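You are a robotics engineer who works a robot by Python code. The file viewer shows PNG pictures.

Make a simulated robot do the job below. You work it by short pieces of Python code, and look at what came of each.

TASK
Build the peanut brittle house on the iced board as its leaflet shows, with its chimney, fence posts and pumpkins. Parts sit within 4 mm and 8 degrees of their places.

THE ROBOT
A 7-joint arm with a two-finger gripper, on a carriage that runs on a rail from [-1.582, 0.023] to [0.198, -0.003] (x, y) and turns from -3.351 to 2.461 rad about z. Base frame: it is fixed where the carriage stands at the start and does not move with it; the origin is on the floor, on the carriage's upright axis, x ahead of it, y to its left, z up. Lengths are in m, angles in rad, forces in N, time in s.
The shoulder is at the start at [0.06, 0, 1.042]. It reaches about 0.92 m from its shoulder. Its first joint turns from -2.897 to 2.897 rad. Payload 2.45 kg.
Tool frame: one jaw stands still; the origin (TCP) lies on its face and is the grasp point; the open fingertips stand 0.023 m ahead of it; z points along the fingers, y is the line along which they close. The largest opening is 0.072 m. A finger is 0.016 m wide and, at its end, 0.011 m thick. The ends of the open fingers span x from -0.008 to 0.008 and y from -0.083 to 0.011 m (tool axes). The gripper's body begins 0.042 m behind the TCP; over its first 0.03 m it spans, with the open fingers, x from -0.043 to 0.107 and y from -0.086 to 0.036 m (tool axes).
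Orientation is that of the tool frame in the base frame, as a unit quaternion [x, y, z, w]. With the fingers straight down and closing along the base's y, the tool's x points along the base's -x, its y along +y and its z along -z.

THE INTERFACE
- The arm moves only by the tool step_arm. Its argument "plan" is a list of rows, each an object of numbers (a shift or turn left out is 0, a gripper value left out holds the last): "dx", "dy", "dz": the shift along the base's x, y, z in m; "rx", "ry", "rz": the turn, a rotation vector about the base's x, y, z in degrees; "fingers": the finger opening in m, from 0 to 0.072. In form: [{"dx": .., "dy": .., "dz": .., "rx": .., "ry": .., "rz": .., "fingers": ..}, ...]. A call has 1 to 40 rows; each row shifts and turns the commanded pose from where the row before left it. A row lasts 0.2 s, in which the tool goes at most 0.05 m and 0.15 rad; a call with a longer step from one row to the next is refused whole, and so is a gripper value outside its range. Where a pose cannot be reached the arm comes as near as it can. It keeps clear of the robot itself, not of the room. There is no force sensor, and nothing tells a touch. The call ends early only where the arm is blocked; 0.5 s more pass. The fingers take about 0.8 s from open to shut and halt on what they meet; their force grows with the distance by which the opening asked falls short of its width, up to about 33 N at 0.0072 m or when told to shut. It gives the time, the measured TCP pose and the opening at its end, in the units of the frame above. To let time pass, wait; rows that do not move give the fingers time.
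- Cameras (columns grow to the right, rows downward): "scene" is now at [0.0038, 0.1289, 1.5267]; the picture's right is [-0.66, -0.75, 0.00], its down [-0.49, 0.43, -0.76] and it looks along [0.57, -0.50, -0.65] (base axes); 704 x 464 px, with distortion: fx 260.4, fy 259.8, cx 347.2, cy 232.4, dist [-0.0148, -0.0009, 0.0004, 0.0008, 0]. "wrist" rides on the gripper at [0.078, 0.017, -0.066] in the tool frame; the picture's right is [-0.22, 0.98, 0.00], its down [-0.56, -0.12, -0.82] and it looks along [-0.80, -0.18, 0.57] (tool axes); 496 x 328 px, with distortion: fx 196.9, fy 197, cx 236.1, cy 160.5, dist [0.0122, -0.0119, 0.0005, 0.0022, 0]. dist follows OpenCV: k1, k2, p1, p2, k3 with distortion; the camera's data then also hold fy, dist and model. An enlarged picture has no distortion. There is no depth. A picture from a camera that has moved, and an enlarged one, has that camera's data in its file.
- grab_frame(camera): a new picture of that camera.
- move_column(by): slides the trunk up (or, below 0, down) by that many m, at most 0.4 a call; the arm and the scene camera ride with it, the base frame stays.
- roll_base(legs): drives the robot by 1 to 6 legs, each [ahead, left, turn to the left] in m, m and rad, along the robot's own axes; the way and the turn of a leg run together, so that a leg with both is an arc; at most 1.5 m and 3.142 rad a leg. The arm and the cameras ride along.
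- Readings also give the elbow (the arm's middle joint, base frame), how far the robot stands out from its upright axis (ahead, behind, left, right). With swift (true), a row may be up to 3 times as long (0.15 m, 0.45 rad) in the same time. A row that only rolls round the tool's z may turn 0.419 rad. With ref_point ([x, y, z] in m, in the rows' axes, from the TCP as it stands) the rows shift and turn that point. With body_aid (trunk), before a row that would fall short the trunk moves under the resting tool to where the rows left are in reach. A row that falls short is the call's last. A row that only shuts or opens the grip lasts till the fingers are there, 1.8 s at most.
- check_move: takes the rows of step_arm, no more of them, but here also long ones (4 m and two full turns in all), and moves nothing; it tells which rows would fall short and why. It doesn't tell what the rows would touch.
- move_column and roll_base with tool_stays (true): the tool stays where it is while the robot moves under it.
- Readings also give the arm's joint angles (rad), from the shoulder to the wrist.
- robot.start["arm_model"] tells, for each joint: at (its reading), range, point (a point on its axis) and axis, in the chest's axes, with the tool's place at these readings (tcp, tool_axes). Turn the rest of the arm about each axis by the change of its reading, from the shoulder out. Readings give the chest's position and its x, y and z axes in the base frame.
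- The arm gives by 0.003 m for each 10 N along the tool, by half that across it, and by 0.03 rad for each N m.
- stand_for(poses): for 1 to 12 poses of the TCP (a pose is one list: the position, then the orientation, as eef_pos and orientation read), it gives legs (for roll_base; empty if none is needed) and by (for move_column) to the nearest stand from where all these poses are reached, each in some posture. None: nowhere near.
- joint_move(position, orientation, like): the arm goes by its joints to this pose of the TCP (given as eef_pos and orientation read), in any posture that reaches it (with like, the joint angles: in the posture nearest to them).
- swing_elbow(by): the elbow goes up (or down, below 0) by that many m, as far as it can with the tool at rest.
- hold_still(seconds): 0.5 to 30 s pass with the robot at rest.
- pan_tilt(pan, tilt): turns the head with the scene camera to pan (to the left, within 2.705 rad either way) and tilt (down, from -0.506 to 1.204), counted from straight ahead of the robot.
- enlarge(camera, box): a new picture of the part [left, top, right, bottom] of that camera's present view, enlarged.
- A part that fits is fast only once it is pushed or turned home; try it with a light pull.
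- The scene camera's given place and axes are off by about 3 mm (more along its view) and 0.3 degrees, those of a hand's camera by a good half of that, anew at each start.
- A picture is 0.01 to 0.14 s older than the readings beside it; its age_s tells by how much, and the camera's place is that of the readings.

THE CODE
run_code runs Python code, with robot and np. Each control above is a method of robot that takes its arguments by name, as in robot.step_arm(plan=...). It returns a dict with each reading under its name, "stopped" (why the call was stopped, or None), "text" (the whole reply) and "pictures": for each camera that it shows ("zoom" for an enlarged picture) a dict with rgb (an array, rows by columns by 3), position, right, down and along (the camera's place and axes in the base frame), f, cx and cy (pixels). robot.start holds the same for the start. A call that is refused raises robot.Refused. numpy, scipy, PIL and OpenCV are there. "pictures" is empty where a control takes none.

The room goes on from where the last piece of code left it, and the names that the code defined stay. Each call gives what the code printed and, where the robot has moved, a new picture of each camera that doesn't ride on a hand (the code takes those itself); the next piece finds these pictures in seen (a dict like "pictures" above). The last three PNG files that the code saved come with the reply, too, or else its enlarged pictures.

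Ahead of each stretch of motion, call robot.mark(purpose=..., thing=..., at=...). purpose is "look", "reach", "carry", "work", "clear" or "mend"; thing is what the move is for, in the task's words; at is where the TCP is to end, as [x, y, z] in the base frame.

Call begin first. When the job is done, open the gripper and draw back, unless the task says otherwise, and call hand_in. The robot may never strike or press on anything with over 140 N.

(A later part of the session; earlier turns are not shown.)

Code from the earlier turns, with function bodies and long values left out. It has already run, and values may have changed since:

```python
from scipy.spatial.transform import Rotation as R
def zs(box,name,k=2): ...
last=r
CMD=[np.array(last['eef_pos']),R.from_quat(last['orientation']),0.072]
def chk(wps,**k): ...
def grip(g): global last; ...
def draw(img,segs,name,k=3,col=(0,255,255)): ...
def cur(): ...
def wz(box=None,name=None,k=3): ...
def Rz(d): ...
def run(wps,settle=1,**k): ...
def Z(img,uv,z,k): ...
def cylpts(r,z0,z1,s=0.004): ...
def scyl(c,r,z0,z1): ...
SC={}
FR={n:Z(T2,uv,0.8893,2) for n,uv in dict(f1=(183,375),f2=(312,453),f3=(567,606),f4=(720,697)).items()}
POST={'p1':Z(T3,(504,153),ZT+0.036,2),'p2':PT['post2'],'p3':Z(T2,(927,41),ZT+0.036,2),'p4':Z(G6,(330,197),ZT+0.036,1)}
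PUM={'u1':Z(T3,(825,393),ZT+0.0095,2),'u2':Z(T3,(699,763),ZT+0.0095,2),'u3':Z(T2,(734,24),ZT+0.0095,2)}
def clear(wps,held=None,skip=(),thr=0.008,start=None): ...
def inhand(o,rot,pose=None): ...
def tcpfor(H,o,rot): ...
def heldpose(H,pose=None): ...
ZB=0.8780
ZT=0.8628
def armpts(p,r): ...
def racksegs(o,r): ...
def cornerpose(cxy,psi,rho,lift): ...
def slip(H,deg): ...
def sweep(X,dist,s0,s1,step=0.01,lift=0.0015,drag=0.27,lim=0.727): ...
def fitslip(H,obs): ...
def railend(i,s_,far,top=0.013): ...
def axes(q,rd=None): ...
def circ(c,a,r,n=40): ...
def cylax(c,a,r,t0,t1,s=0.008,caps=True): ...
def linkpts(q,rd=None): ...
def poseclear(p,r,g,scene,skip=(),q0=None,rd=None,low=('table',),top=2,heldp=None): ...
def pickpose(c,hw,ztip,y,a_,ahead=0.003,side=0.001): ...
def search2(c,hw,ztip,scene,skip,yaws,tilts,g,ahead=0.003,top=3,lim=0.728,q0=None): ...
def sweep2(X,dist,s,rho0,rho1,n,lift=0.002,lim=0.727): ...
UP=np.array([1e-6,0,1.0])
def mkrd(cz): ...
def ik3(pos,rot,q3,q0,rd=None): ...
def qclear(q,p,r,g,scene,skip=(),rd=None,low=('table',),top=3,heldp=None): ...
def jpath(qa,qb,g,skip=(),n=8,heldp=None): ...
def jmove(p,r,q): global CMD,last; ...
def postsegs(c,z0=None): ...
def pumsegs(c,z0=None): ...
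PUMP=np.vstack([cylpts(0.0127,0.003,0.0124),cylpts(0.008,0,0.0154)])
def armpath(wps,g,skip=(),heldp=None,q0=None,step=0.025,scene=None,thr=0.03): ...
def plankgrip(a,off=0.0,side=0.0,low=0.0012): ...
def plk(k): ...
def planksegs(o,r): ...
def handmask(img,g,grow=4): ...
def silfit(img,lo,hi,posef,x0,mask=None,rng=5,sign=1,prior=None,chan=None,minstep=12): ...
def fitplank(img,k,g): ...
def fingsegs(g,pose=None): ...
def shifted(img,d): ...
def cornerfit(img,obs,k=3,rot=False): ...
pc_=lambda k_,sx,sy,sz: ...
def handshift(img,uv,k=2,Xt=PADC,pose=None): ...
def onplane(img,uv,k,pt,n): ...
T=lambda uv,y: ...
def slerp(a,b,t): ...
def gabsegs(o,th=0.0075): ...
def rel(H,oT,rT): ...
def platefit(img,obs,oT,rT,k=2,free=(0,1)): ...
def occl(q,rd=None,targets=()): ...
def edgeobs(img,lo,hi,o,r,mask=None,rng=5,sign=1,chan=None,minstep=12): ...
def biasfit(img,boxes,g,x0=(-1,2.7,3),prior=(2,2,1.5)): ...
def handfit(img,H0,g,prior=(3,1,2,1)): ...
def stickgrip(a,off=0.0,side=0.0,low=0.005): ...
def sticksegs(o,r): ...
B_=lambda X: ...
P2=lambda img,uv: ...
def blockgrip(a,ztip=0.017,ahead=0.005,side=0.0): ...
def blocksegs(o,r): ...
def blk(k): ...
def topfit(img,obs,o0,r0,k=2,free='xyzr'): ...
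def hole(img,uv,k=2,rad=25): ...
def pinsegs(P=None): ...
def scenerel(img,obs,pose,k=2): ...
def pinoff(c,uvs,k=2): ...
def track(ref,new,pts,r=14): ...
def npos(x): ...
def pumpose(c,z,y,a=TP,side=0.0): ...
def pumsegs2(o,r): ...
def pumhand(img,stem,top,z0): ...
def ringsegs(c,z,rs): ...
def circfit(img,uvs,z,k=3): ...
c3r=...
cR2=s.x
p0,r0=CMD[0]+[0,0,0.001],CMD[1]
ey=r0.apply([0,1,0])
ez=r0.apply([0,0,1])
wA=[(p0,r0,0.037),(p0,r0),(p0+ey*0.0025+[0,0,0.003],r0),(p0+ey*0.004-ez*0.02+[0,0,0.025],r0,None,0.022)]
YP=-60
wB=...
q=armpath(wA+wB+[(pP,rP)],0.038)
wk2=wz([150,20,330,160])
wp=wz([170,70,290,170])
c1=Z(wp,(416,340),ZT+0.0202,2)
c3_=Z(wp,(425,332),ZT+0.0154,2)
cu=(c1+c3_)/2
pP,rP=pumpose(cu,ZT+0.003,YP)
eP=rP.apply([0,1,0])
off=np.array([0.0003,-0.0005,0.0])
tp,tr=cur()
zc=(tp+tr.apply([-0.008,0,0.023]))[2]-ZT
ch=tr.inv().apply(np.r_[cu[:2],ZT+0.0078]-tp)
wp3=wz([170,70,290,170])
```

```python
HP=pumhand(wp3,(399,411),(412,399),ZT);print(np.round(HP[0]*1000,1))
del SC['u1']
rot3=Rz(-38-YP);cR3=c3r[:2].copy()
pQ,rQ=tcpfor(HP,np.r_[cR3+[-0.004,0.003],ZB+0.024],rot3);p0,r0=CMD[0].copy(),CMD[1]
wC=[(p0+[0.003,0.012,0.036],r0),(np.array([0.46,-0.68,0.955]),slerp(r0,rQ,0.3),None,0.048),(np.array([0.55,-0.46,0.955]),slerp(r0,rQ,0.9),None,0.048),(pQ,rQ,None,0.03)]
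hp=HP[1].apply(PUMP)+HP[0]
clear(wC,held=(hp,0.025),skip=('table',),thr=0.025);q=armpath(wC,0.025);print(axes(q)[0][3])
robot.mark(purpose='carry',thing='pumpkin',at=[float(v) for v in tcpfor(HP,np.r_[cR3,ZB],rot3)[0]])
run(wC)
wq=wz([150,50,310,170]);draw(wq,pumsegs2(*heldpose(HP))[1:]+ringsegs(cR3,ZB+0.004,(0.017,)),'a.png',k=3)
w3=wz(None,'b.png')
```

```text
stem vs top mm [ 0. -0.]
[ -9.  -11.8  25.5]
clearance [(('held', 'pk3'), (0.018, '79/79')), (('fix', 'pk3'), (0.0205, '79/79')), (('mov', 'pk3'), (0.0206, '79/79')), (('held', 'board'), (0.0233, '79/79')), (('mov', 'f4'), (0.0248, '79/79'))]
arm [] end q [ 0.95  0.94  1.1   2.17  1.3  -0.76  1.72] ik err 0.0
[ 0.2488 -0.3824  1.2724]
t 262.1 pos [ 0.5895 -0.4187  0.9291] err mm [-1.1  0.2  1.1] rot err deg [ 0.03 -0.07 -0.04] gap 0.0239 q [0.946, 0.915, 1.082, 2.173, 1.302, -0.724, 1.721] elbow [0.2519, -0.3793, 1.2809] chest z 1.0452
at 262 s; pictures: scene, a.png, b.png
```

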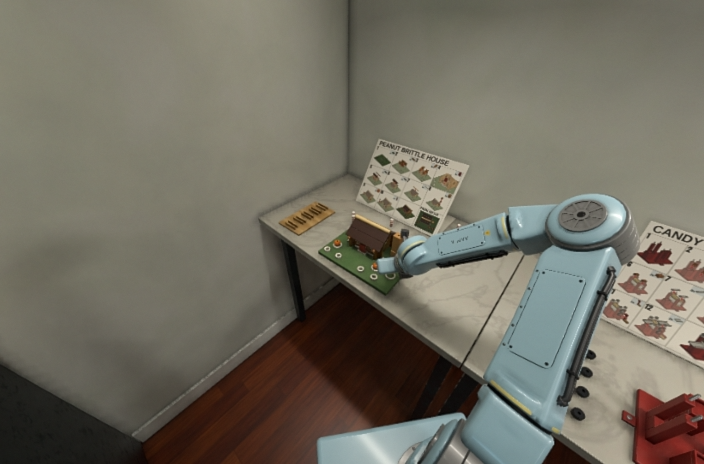

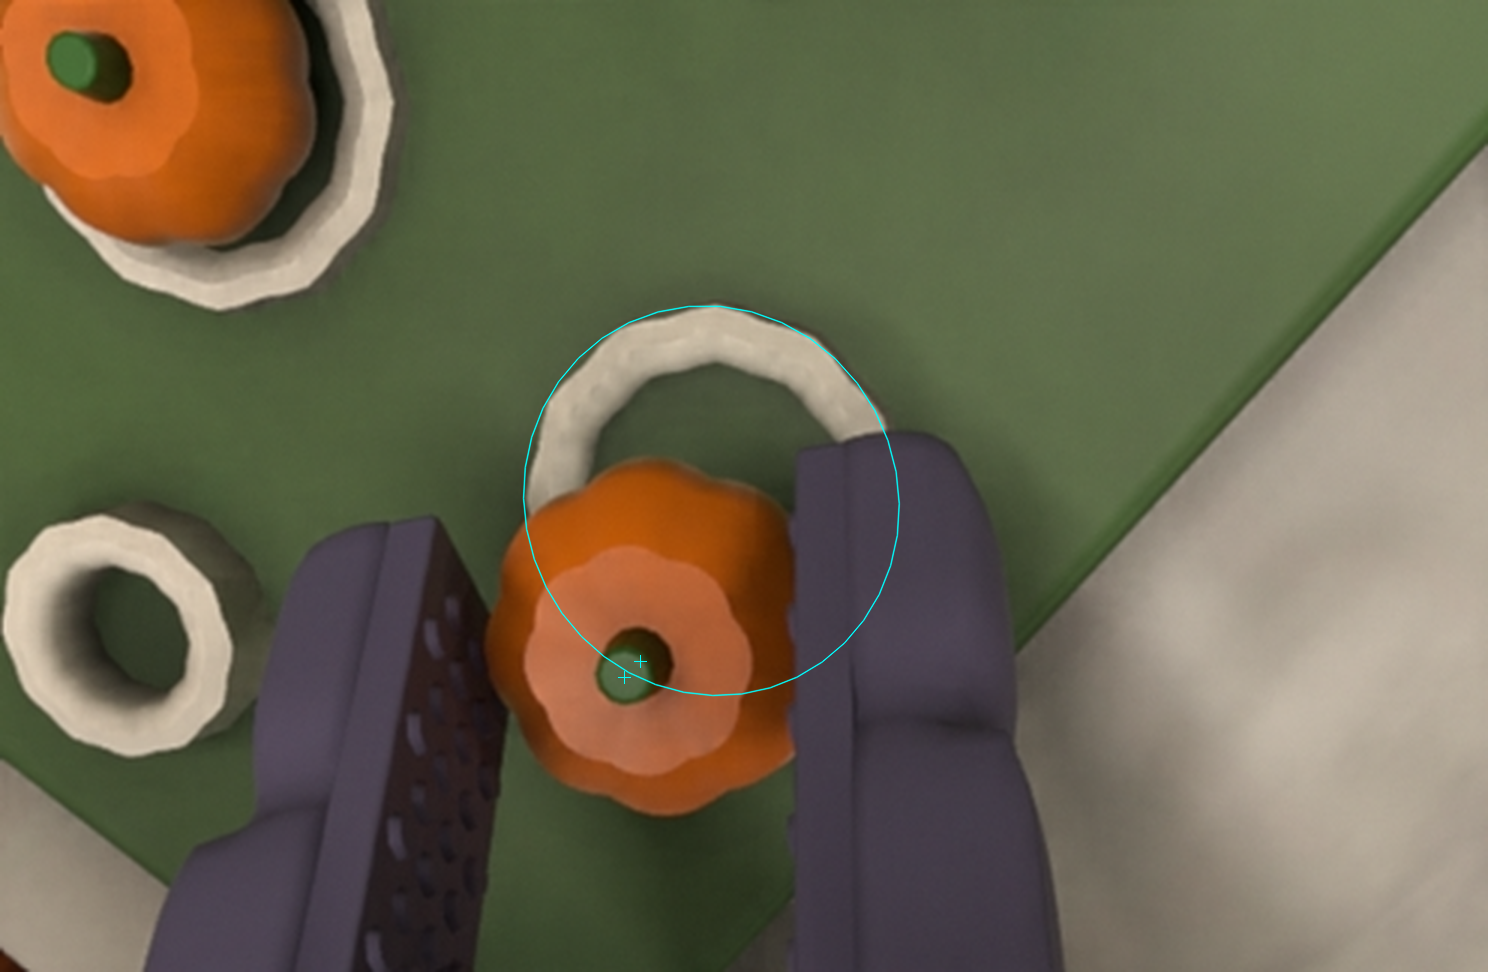

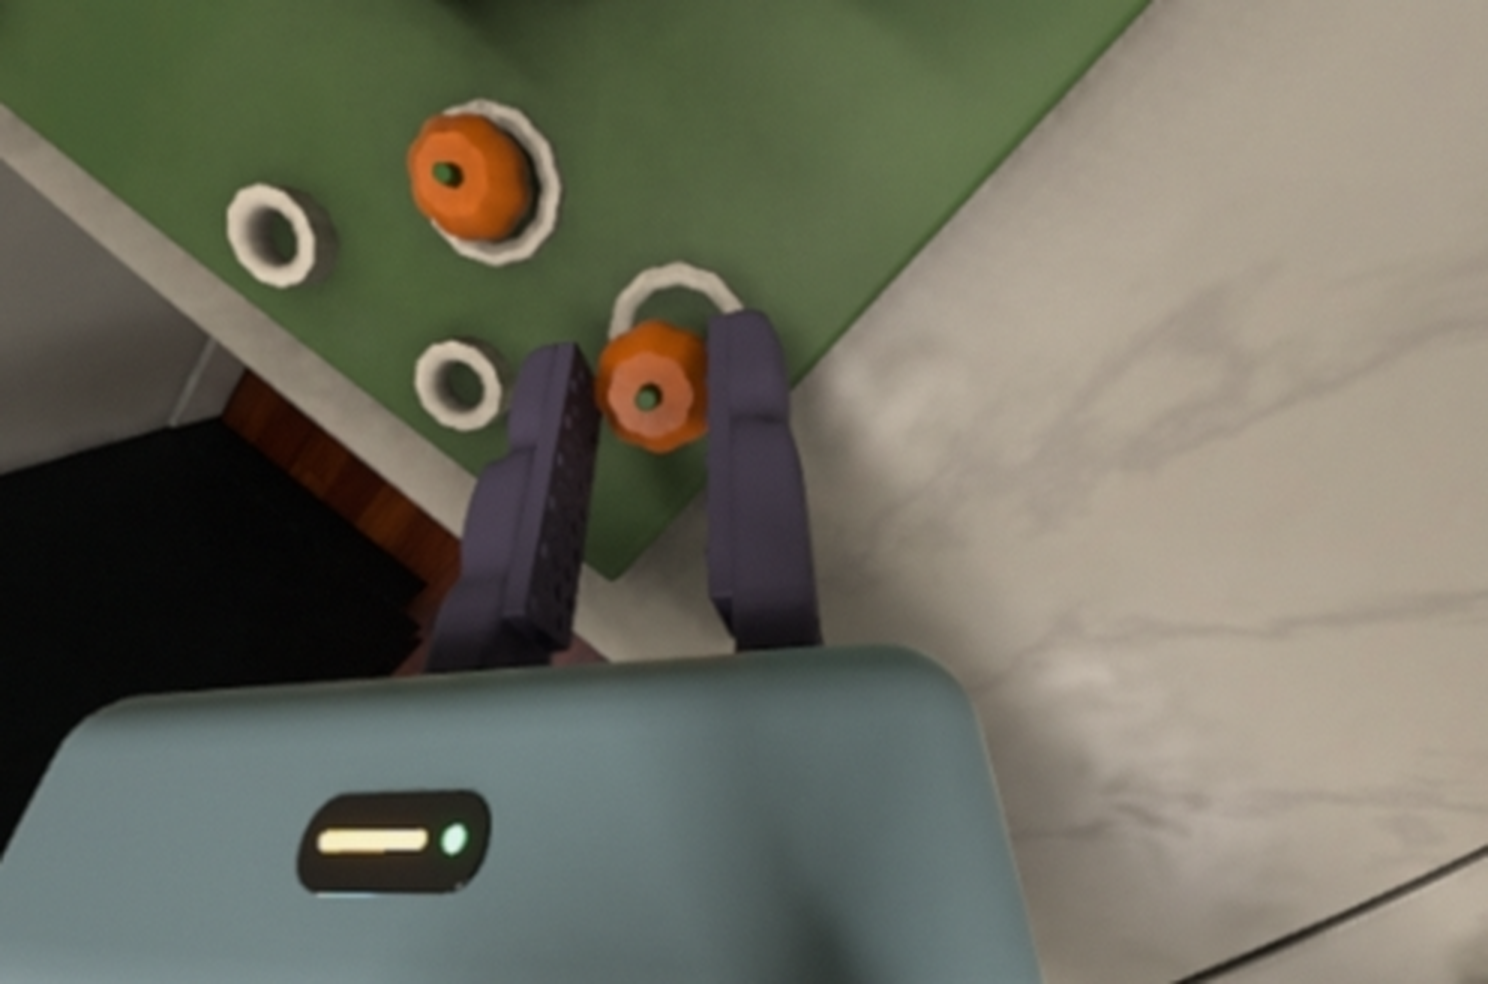

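```python
cR3=cR3+[0.0001,-0.0002]
p1,r1=tcpfor(HP,np.r_[cR3,ZB+0.002],rot3)
run([(p1+[0.0004,0,0.008],r1,None,0.01),(p1+[0.0004,0,0],r1,None,0.004)])
rel(HP,np.r_[cR3,ZB],R.identity())
wq=wz([150,60,310,180]);draw(wq,pumsegs2(*heldpose(HP))[1:]+ringsegs(cR3,ZB+0.004,(c3r[2],)),'a.png',k=2)
SC['U3']=scyl(np.r_[cR3,0],0.0127,ZB,ZB+0.023)
qn=np.array(last['joint angles'])
print('p1');_=search2(POST['p1'],0.0063,ZT+0.019,SC,('p1',),range(-90,-30,5),range(30,62,2),0.026,ahead=0.004,top=8,lim=0.722,q0=np.array([1.0,1.3,1.0,0.95,2.1,-0.8,0.5]))
print('p3');_=search2(POST['p3'],0.0063,ZT+0.019,SC,('p3',),range(-70,-10,5),range(30,62,2),0.026,ahead=0.004,top=8,lim=0.724,q0=np.array([0.4,1.25,0.8,0.75,2.5,-1.2,0.9]))
```

```text
t 263.2 pos [ 0.5932 -0.4224  0.906 ] err mm [-1.9 -0.3  0. ] rot err deg [ 0.06 -0.02 -0.11] gap 0.0239 q [0.923, 0.974, 1.054, 2.159, 1.239, -0.754, 1.763] elbow [0.2582, -0.3914, 1.2614] chest z 1.0452
off (len,up,normal) mm [-1.5 -0.3  2. ] deg [ 0.05 -0.03 21.89]
p1
    (0.0198, -35, 42, 0.717, [(0.0198, 'mov', 'leafleg'), (0.032, 'cam', 'leaflet')], [0.91, 1.56, 1.43, 0.65, 2.3, -0.84, -0.31], np.float64(0.0))
    (0.0196, -35, 44, 0.72, [(0.0196, 'mov', 'leafleg'), (0.0296, 'cam', 'leaflet')], [0.88, 1.55, 1.42, 0.6, 2.33, -0.9, -0.31], np.float64(0.0))
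    (0.0178, -40, 46, 0.716, [(0.0178, 'mov', 'leafleg'), (0.0277, 'body', 'leafleg')], [0.88, 1.52, 1.33, 0.65, 2.27, -0.85, -0.14], np.float64(0.0))
    (0.0176, -40, 48, 0.721, [(0.0176, 'mov', 'leafleg'), (0.0258, 'body', 'leafleg')], [0.85, 1.51, 1.33, 0.6, 2.3, -0.91, -0.14], np.float64(0.0))
    (0.0162, -45, 48, 0.714, [(0.0162, 'mov', 'leafleg'), (0.0202, 'body', 'leafleg')], [0.87, 1.48, 1.25, 0.68, 2.23, -0.83, 0.02], np.float64(0.0))
    (0.016, -45, 50, 0.719, [(0.016, 'mov', 'leafleg'), (0.0185, 'body', 'leafleg')], [0.84, 1.48, 1.25, 0.62, 2.26, -0.9, 0.01], np.float64(0.0))
    (0.0134, -50, 50, 0.714, [(0.0134, 'body', 'leafleg'), (0.0148, 'mov', 'leafleg')], [0.85, 1.45, 1.18, 0.69, 2.2, -0.84, 0.17], np.float64(0.0))
    (0.0122, -50, 52, 0.719, [(0.0122, 'body', 'leafleg'), (0.0134, 'body', 'leaflet')], [0.82, 1.46, 1.19, 0.62, 2.24, -0.91, 0.15], np.float64(0.0))
p3
    (0.0262, -65, 60, 0.723, [(0.0262, 'body', 'gf'), (0.0279, 'body', 'rl')], [0.31, 1.36, 0.73, 0.56, 2.39, -1.07, 0.93], np.float64(0.0))
    (0.0258, -70, 58, 0.719, [(0.0258, 'box', 'rl'), (0.029, 'body', 'gf')], [0.3, 1.33, 0.67, 0.61, 2.35, -1.04, 1.08], np.float64(0.0))
    (0.0237, -65, 58, 0.717, [(0.0237, 'body', 'gf'), (0.0256, 'body', 'rl')], [0.32, 1.33, 0.7, 0.65, 2.34, -0.99, 0.97], np.float64(0.0))
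    (0.0227, -70, 56, 0.714, [(0.0227, 'box', 'rl'), (0.0263, 'body', 'gf')], [0.3, 1.31, 0.64, 0.69, 2.3, -0.97, 1.12], np.float64(0.0))
    (0.0214, -60, 60, 0.721, [(0.0214, 'body', 'gf'), (0.0244, 'body', 'rl')], [0.33, 1.36, 0.76, 0.59, 2.39, -1.04, 0.82], np.float64(0.0))
    (0.0194, -60, 58, 0.715, [(0.0194, 'body', 'gf'), (0.0222, 'body', 'rl')], [0.35, 1.33, 0.74, 0.67, 2.34, -0.96, 0.86], np.float64(0.0))
    (0.0184, -55, 60, 0.721, [(0.0184, 'body', 'gf'), (0.0216, 'body', 'rl')], [0.36, 1.36, 0.8, 0.6, 2.39, -1.02, 0.71], np.float64(0.0))
    (0.0174, -45, 60, 0.722, [(0.0174, 'body', 'rl'), (0.0189, 'body', 'gf')], [0.39, 1.38, 0.9, 0.58, 2.42, -1.02, 0.47], np.float64(0.0))
at 263 s; pictures: scene, a.png
```

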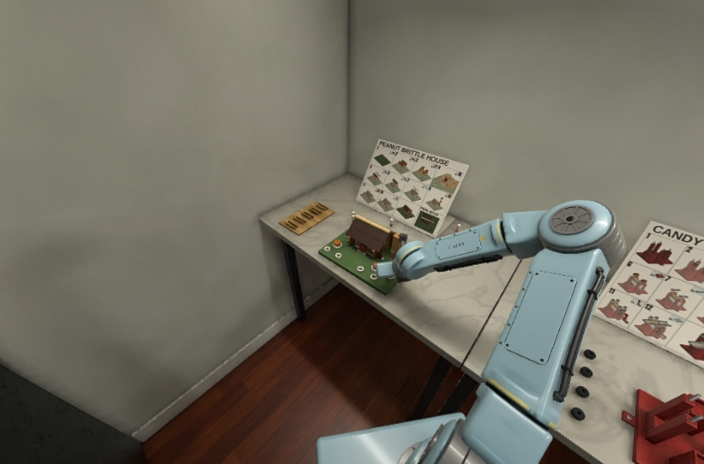

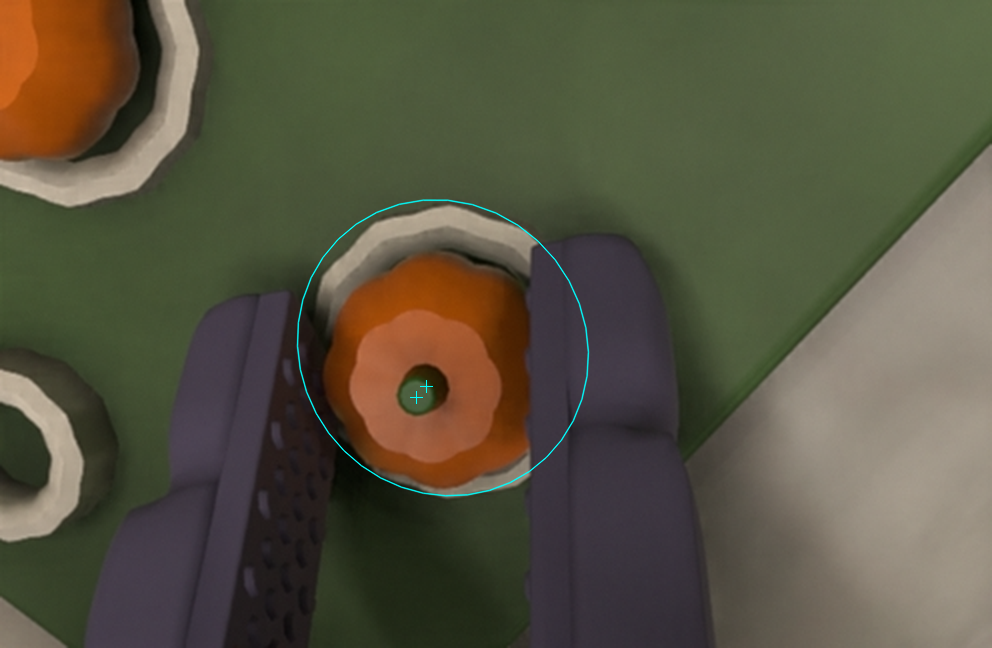

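```python
def postpose(c,y,a,z=0.017,ahead=0.004,side=0.0): return pickpose(c,0.0063,ZT+z,y,a,ahead,side)
p0,r0=CMD[0].copy(),CMD[1];ey=r0.apply([0,1,0]);ez=r0.apply([0,0,1])
YP,TPp=-45,48
pP,rP=postpose(POST['p1'],YP,TPp);eP=rP.apply([0,1,0]);fw=np.array([np.cos(np.radians(YP)),np.sin(np.radians(YP)),0])
wA=[(p0,r0,0.035),(p0,r0),(p0+ey*0.0025+[0,0,0.003],r0),(p0+ey*0.004-ez*0.02+[0,0,0.022],r0,None,0.022)]
pH=pP+[0,0,0.016]-fw*0.022+eP*0.005
wB=[(np.array([0.535,-0.50,0.96]),slerp(r0,rP,0.2),0.026,0.048),(np.array([0.495,-0.74,0.945]),slerp(r0,rP,0.9),None,0.048),(pH,rP)]
clear(wA+wB+[(pP+eP*0.003-fw*0.01+[0,0,0.005],rP),(pP,rP)],thr=0.022,skip=('table','board'));q=armpath(wA+wB+[(pP,rP)],0.026);print(axes(q)[0][3]);chk(wA+wB+[(pP,rP)])
```

```text
clearance [(('fix', 'pk3'), (-0.0015, '1/85')), (('fix', 'U3'), (-0.0011, '2/85')), (('fix', 'p1'), (0.0006, '85/85')), (('mov', 'pk3'), (0.0032, '3/85')), (('mov', 'U3'), (0.0078, '5/85')), (('mov', 'f4'), (0.009, '1/85')), (('mov', 'p1'), (0.0092, '82/85')), (('mov', 'pk2'), (0.0113, '1/85')), (('mov', 'leafleg'), (0.0145, '85/85')), (('mov', 'U2'), (0.0153, '2/85')), (('body', 'leafleg'), (0.0194, '85/85')), (('body', 'leaflet'), (0.021, '85/85'))]
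arm [] end q [ 0.87  1.5   1.3   0.69  2.17 -0.85  0.05] ik err 0.0
[ 0.2774 -0.4467  1.0642]
17 rows; max wrist dist 0.7137 every row is in reach
at 263 s; pictures: scene
```

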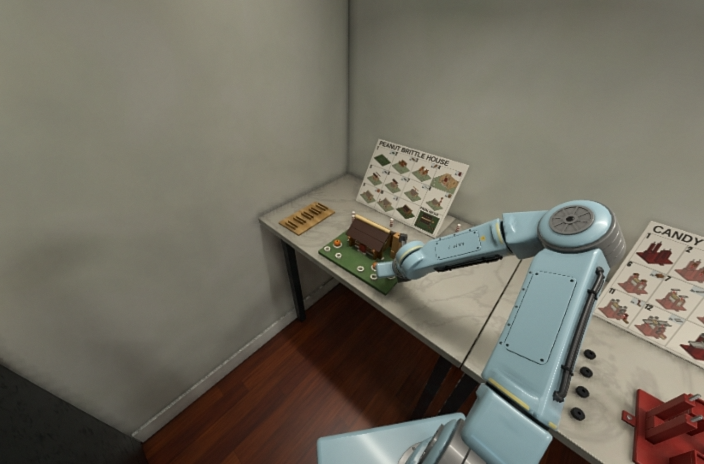

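```python
robot.mark(purpose='clear',thing='pumpkin',at=[float(v) for v in wA[-1][0]])
run(wA,settle=0)
wk3=wz([130,20,330,160]);draw(wk3,pumsegs(cR3,ZB+0.002)[1:]+ringsegs(cR3,ZB+0.004,(0.017,)),'a.png',k=3)
robot.mark(purpose='reach',thing='fence post',at=[float(v) for v in pP])
run(wB)
wp=wz([160,40,300,160]);draw(wp,postsegs(POST['p1']),'b.png',k=3)
z3=zs([322,215,412,290],'c.png')
```

```text
t 264.9 pos [ 0.5823 -0.4178  0.944 ] err mm [-1.4  0.4 -0.4] rot err deg [ 0.07 -0.03 -0.01] gap 0.0353 q [0.97, 0.867, 1.094, 2.185, 1.34, -0.688, 1.682] elbow [0.2461, -0.3631, 1.2925] chest z 1.045
t 267.5 pos [ 0.5125 -0.7974  0.9151] err mm [-2.3  0.1 -3.2] rot err deg [ 0.29 -0.12 -0.26] gap 0.0261 q [0.967, 1.426, 1.227, 0.867, 2.178, -0.791, 0.119] elbow [0.2402, -0.4456, 1.0904] chest z 1.0456
at 268 s; pictures: scene, a.png, b.png, c.png
```

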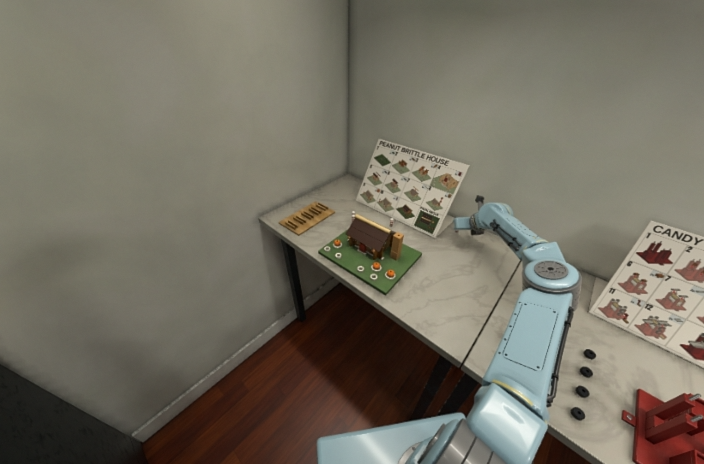

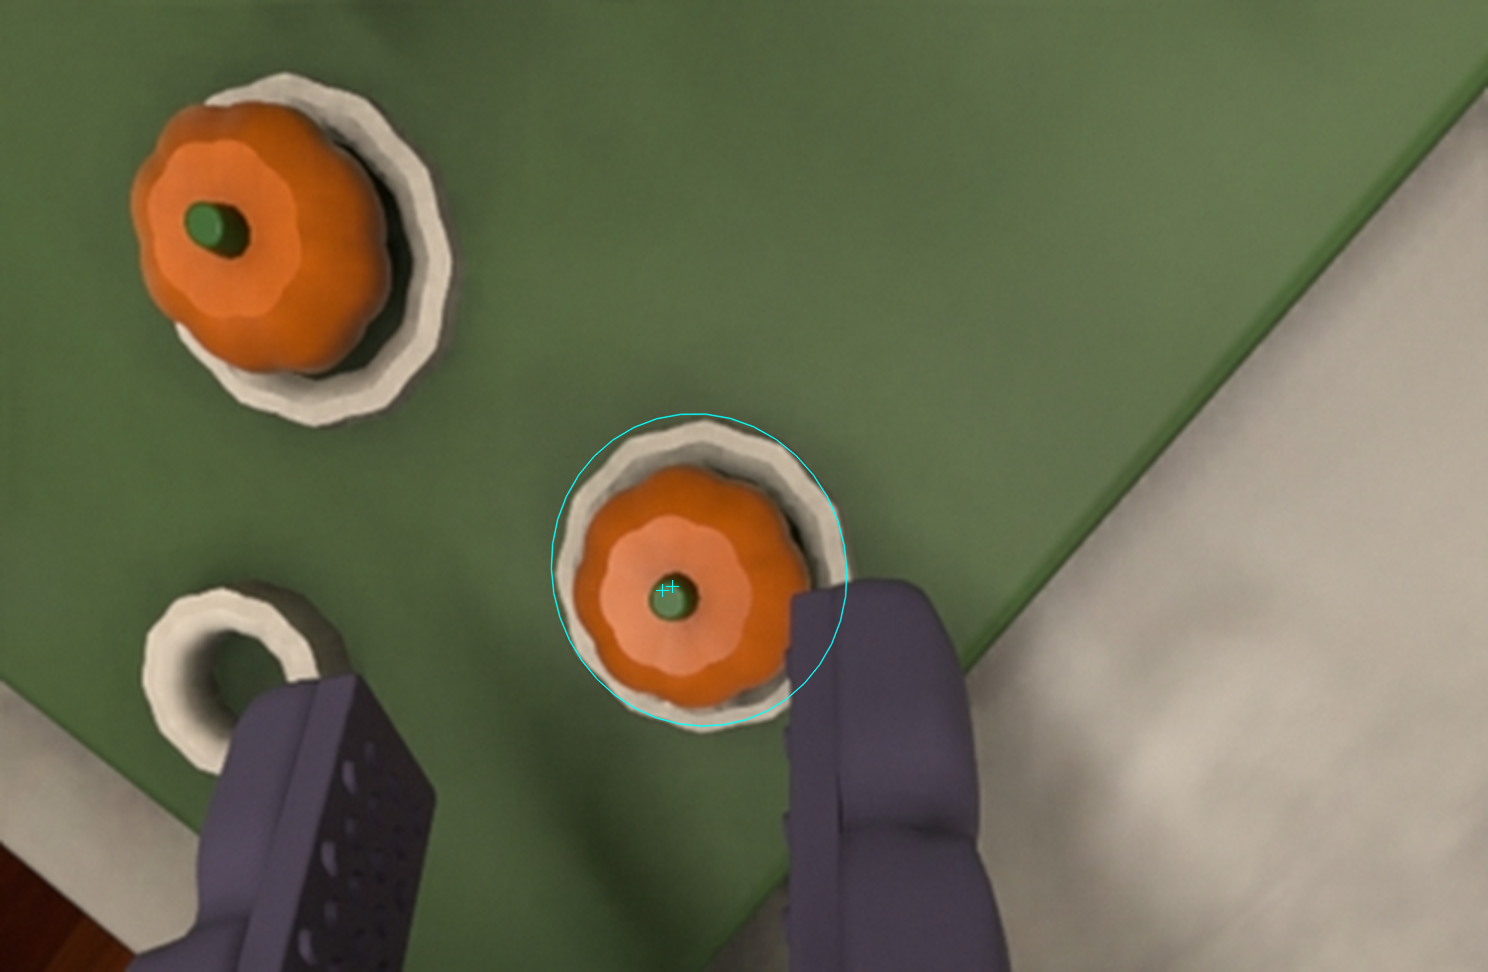

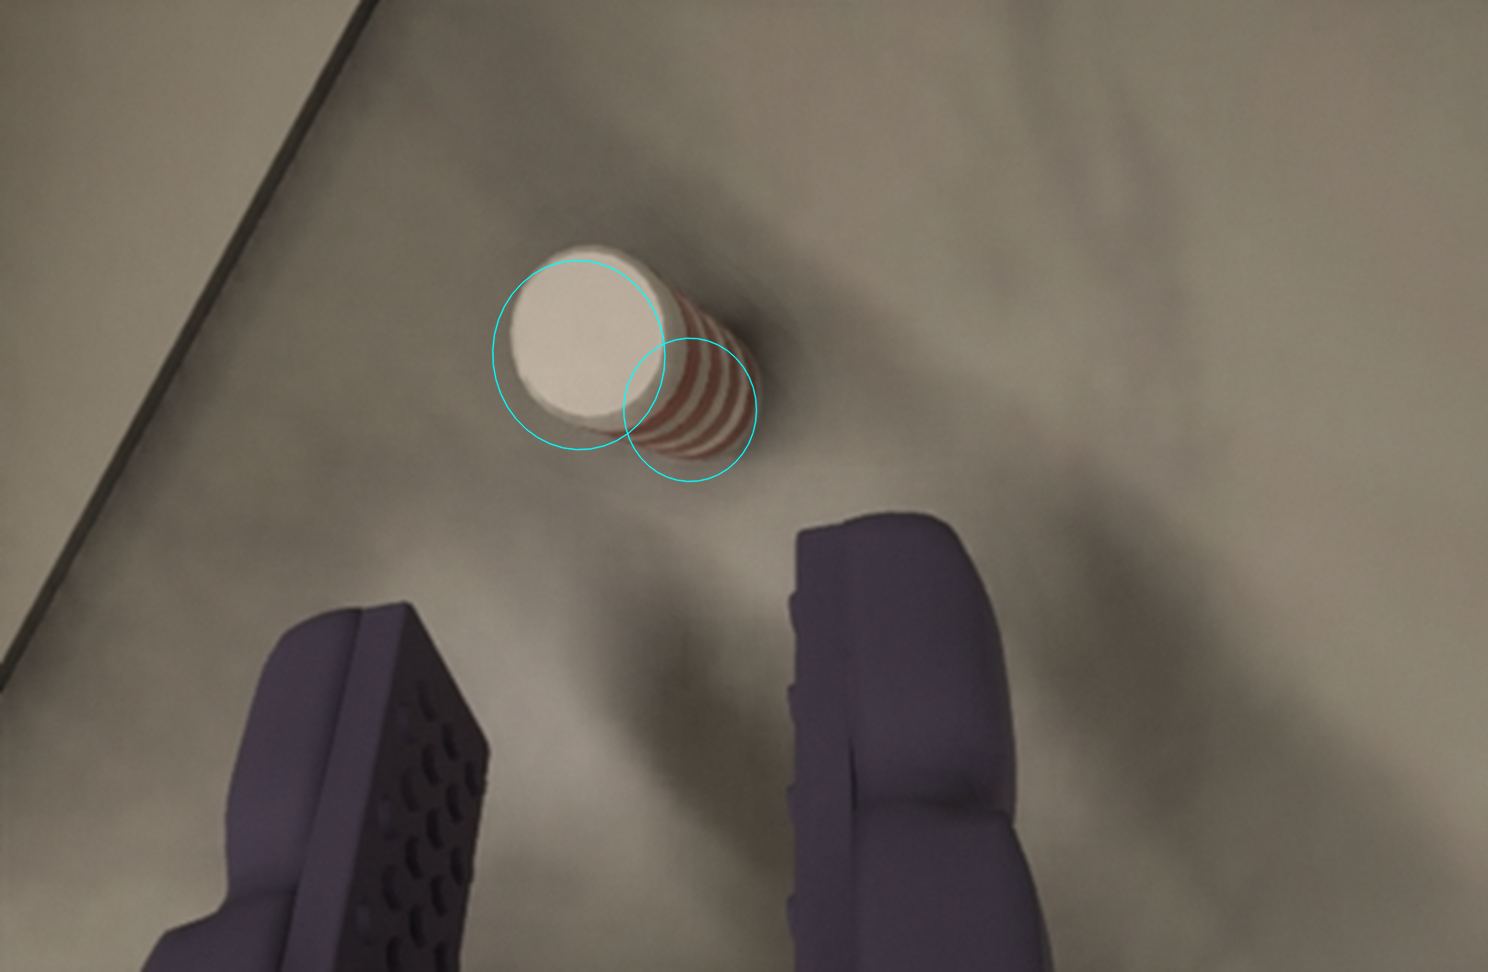

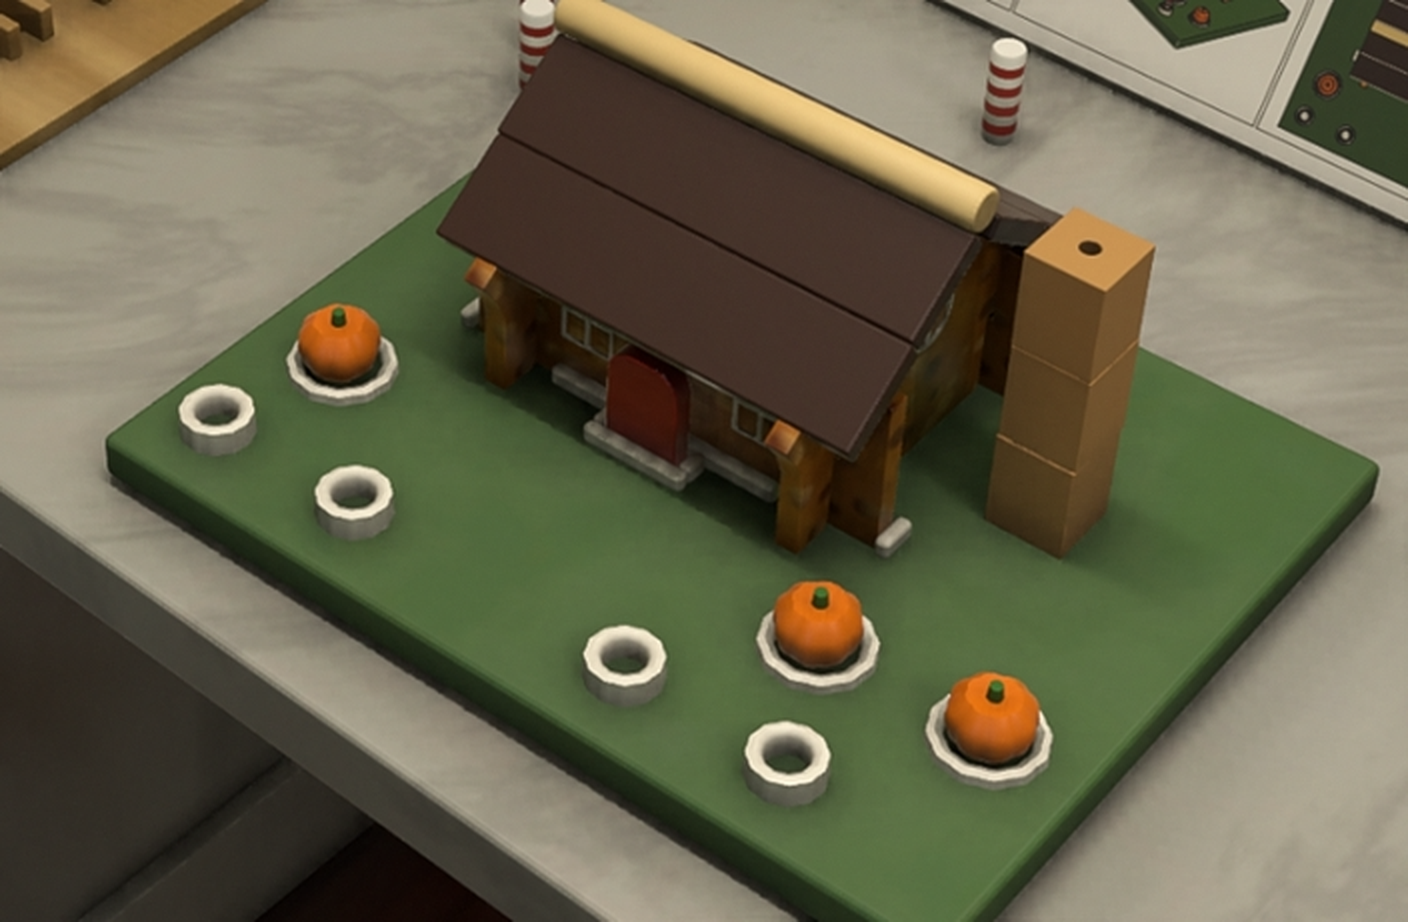

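```python
cp=Z(wp,(587,334),ZT+0.036,3);print(cp)
pP,rP=postpose(cp,YP,TPp);off=np.array([0.001,0.0,0.002])
run([(pP+off+eP*0.004-fw*0.006+[0,0,0.004],rP,None,0.012),(pP+off+eP*0.001,rP)])
tp,tr=cur();print('lowest corner above table',(tp+tr.apply([-0.008,0,0.023]))[2]-ZT,'top in hand',np.round(tr.inv().apply(cp-tp)*1000,1),np.round(rP.inv().apply(cp-pP)*1000,1))
wp2=wz([170,80,290,170]);draw(wp2,postsegs(cp),'a.png',k=2)
```

```text
[ 0.5466 -0.8147  0.8988]
t 268.5 pos [ 0.5352 -0.8119  0.9036] err mm [ 0.8 -0.2 -0.6] rot err deg [ 0.24 -0.15 -0.24] gap 0.0261 q [0.86, 1.491, 1.271, 0.66, 2.222, -0.85, 0.023] elbow [0.2797, -0.4448, 1.0669] chest z 1.0456
lowest corner above table 0.018385240854992047 top in hand [ 4.2 -6.2 10.3] [ 6.2 -6.3 10.2]
at 268 s; pictures: scene, a.png
```

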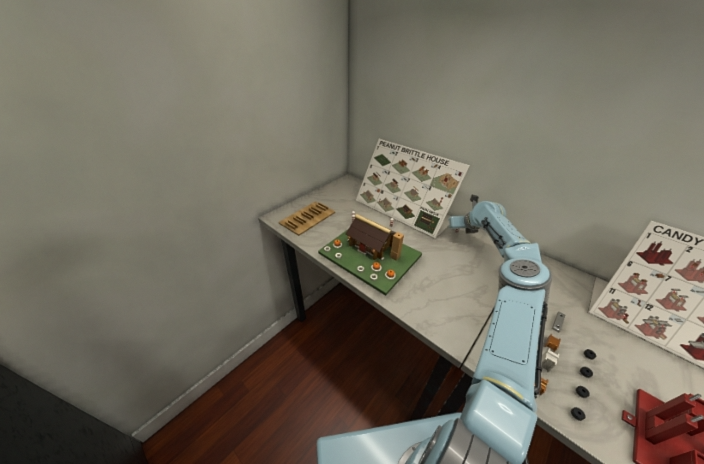

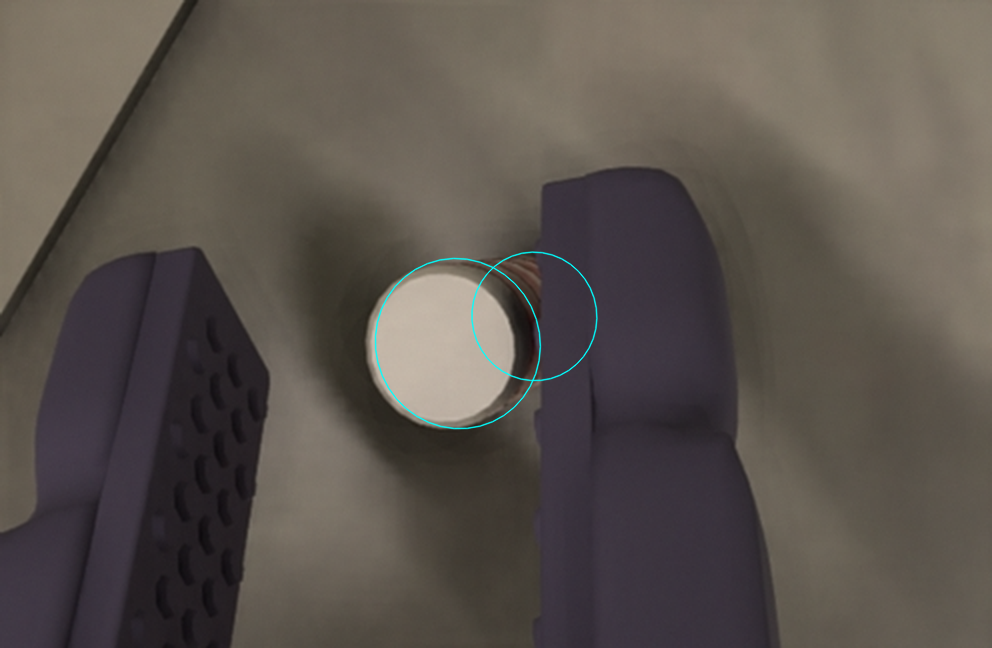

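```python
cp=Z(wp2,(442,347),ZT+0.036,2)
run([(CMD[0]-eP*0.0009,CMD[1],0.0082)],settle=4)
wp3=wz([170,80,290,170]);draw(wp3,postsegs(cp),'a.png',k=2)
z3=zs([445,212,475,240],'c.png')
```

```text
t 269.8 pos [ 0.5349 -0.8121  0.9034] err mm [-0.1 -1.  -0.9] rot err deg [ 0.22 -0.06 -0.25] gap 0.0109 q [0.86, 1.491, 1.269, 0.66, 2.22, -0.85, 0.023] elbow [0.2797, -0.4448, 1.0669] chest z 1.0456
at 270 s; pictures: scene, a.png, c.png
```

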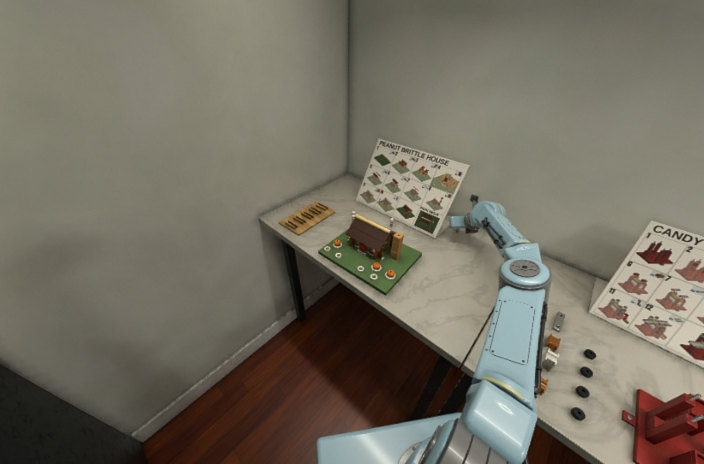

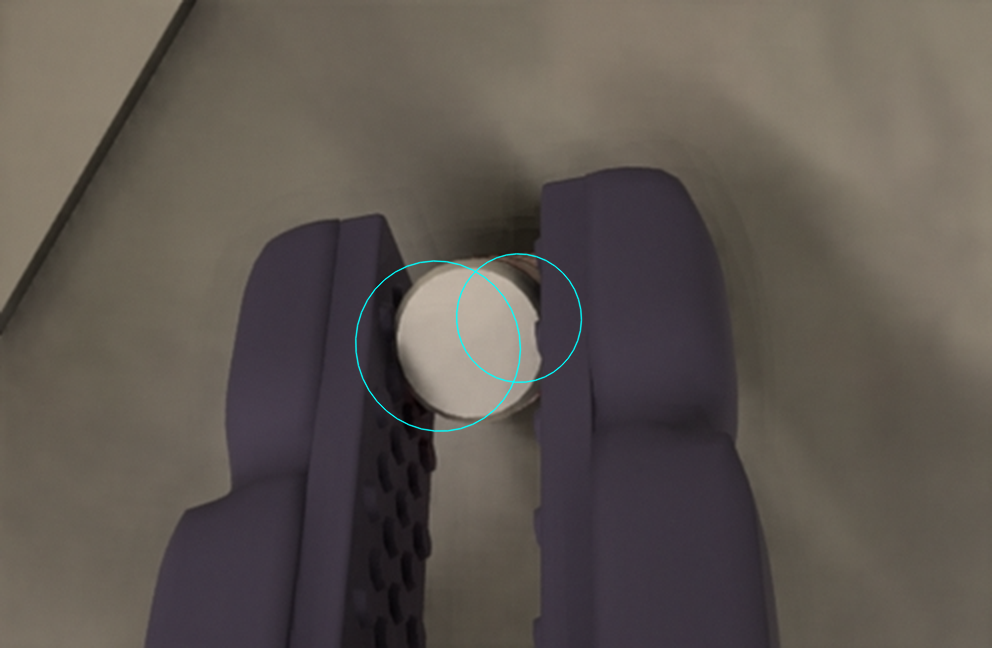

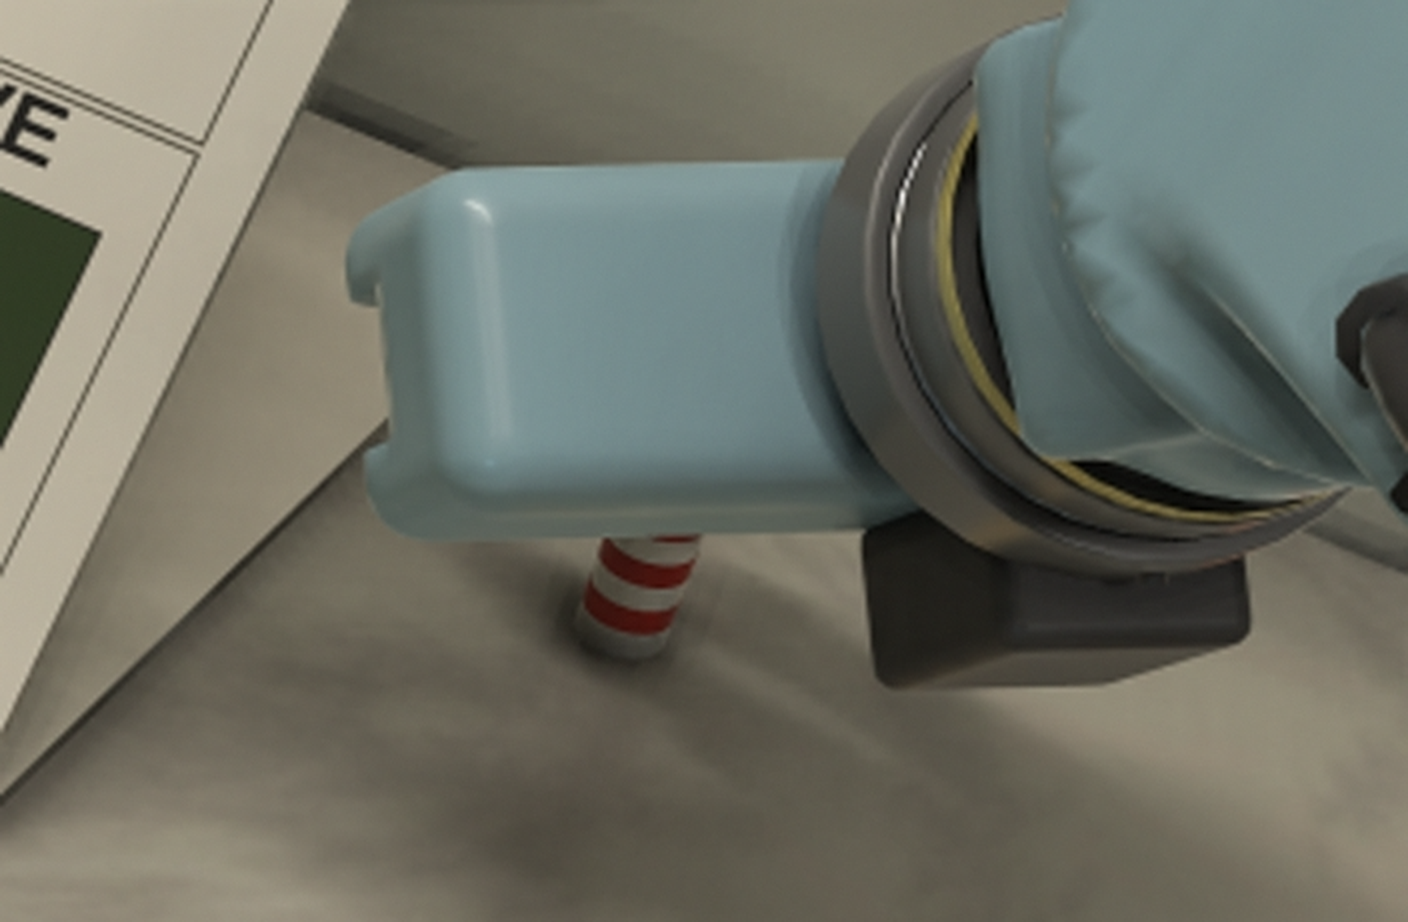

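```python
PH_=0.036
def posthand(img,top,k=2):
    a_=Z(img,top,ZT+PH_,k);return inhand(np.r_[a_[:2],ZT],R.identity(),img['tcp'])
def postsegs2(o,r): return [circ(o+r.apply([0,0,zz]),r.apply(UP)+[1e-6,0,0],0.0058) for zz in (0,PH_)]
POSTP=cylpts(0.006,0,PH_)
HQ=posthand(wp3,(470,339));print(np.round(HQ[0]*1000,1))
del SC['p1']
YQ=-58;rotq=Rz(YQ-YP);fq=np.array([np.cos(np.radians(YQ)),np.sin(np.radians(YQ)),0]);cF=FR['f4'][:2]+[0.0008,-0.001]
pQ,rQ=tcpfor(HQ,np.r_[cF,ZB+0.017]-fq*0.02,rotq);p0,r0=CMD[0].copy(),CMD[1]
wC=[(p0+[-0.008,0.01,0.025],r0,None,0.03),(np.array([0.51,-0.72,0.965]),slerp(r0,rQ,0.15),None,0.048),(np.array([0.555,-0.45,0.975]),slerp(r0,rQ,0.8),None,0.048),(pQ+[-0.018,-0.008,0.022],rQ),(pQ,rQ,None,0.02)]
hp=HQ[1].apply(POSTP)+HQ[0]
clear(wC,held=(hp,0.012),skip=('table',),thr=0.025);q=armpath(wC,0.012);print(axes(q)[0][3]);chk(wC)
```

```text
[-19.5  -4.9  37. ]
clearance [(('held', 'f4'), (0.0057, '90/90')), (('held', 'board'), (0.0163, '90/90')), (('body', 'leafleg'), (0.0229, '1/90')), (('held', 'U3'), (0.0229, '79/90')), (('body', 'leaflet'), (0.0245, '1/90')), (('mov', 'leafleg'), (0.0248, '1/90'))]
arm [] end q [ 0.66  0.86  1.04  2.29  1.35 -1.2   2.53] ik err 0.0
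[ 0.3431 -0.3471  1.2957]
14 rows; max wrist dist 0.7028 every row is in reach
at 270 s; pictures: scene
```

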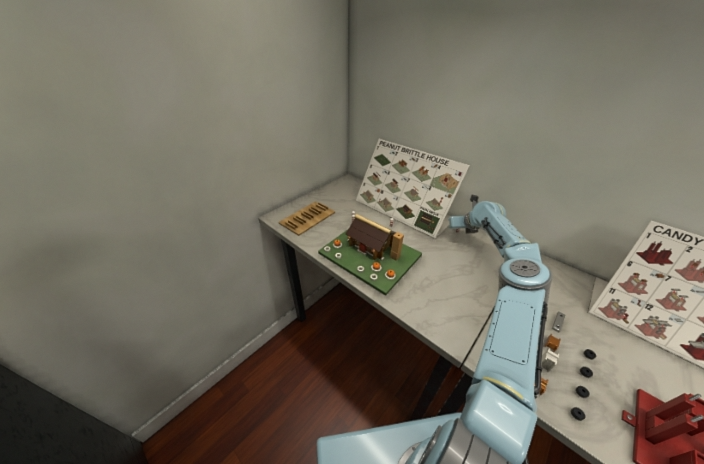

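```python
YQ=-45;rotq=Rz(YQ-YP);fq=np.array([np.cos(np.radians(YQ)),np.sin(np.radians(YQ)),0])
pQ,rQ=tcpfor(HQ,np.r_[cF,ZB+0.018]-fq*0.02,rotq)
wC=[(p0+[-0.008,0.01,0.025],r0,None,0.03),(np.array([0.51,-0.72,0.965]),slerp(r0,rQ,0.15),None,0.048),(np.array([0.555,-0.45,0.975]),slerp(r0,rQ,0.8),None,0.048),(pQ+[-0.018,-0.008,0.022],rQ),(pQ,rQ,None,0.02)]
clear(wC,held=(hp,0.012),skip=('table',),thr=0.025);q=armpath(wC,0.012)
robot.mark(purpose='carry',thing='fence post',at=[float(v) for v in tcpfor(HQ,np.r_[cF,ZB+0.002],rotq)[0]])
run(wC)
wq=wz([175,50,295,160]);draw(wq,postsegs2(*heldpose(HQ))+ringsegs(cF,0.888,(0.011,)),'a.png',k=3)
w3=wz(None,'b.png');z3=zs([355,255,400,295],'c.png')
```

```text
clearance [(('held', 'f4'), (0.0067, '89/89')), (('held', 'board'), (0.0173, '89/89')), (('body', 'leafleg'), (0.0229, '1/89')), (('held', 'U3'), (0.0236, '78/89')), (('body', 'leaflet'), (0.0245, '1/89')), (('mov', 'leafleg'), (0.0248, '1/89'))]
arm [] end q [ 0.81  0.94  1.14  2.32  1.2  -1.1   2.27] ik err 0.0
t 273.3 pos [ 0.6145 -0.3551  0.9373] err mm [-2.  -0.7  0.7] rot err deg [ 0.06 -0.04 -0.01] gap 0.0109 q [0.801, 0.906, 1.115, 2.321, 1.182, -1.061, 2.286] elbow [0.2984, -0.3668, 1.2822] chest z 1.0469
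at 273 s; pictures: scene, a.png, b.png, c.png
```

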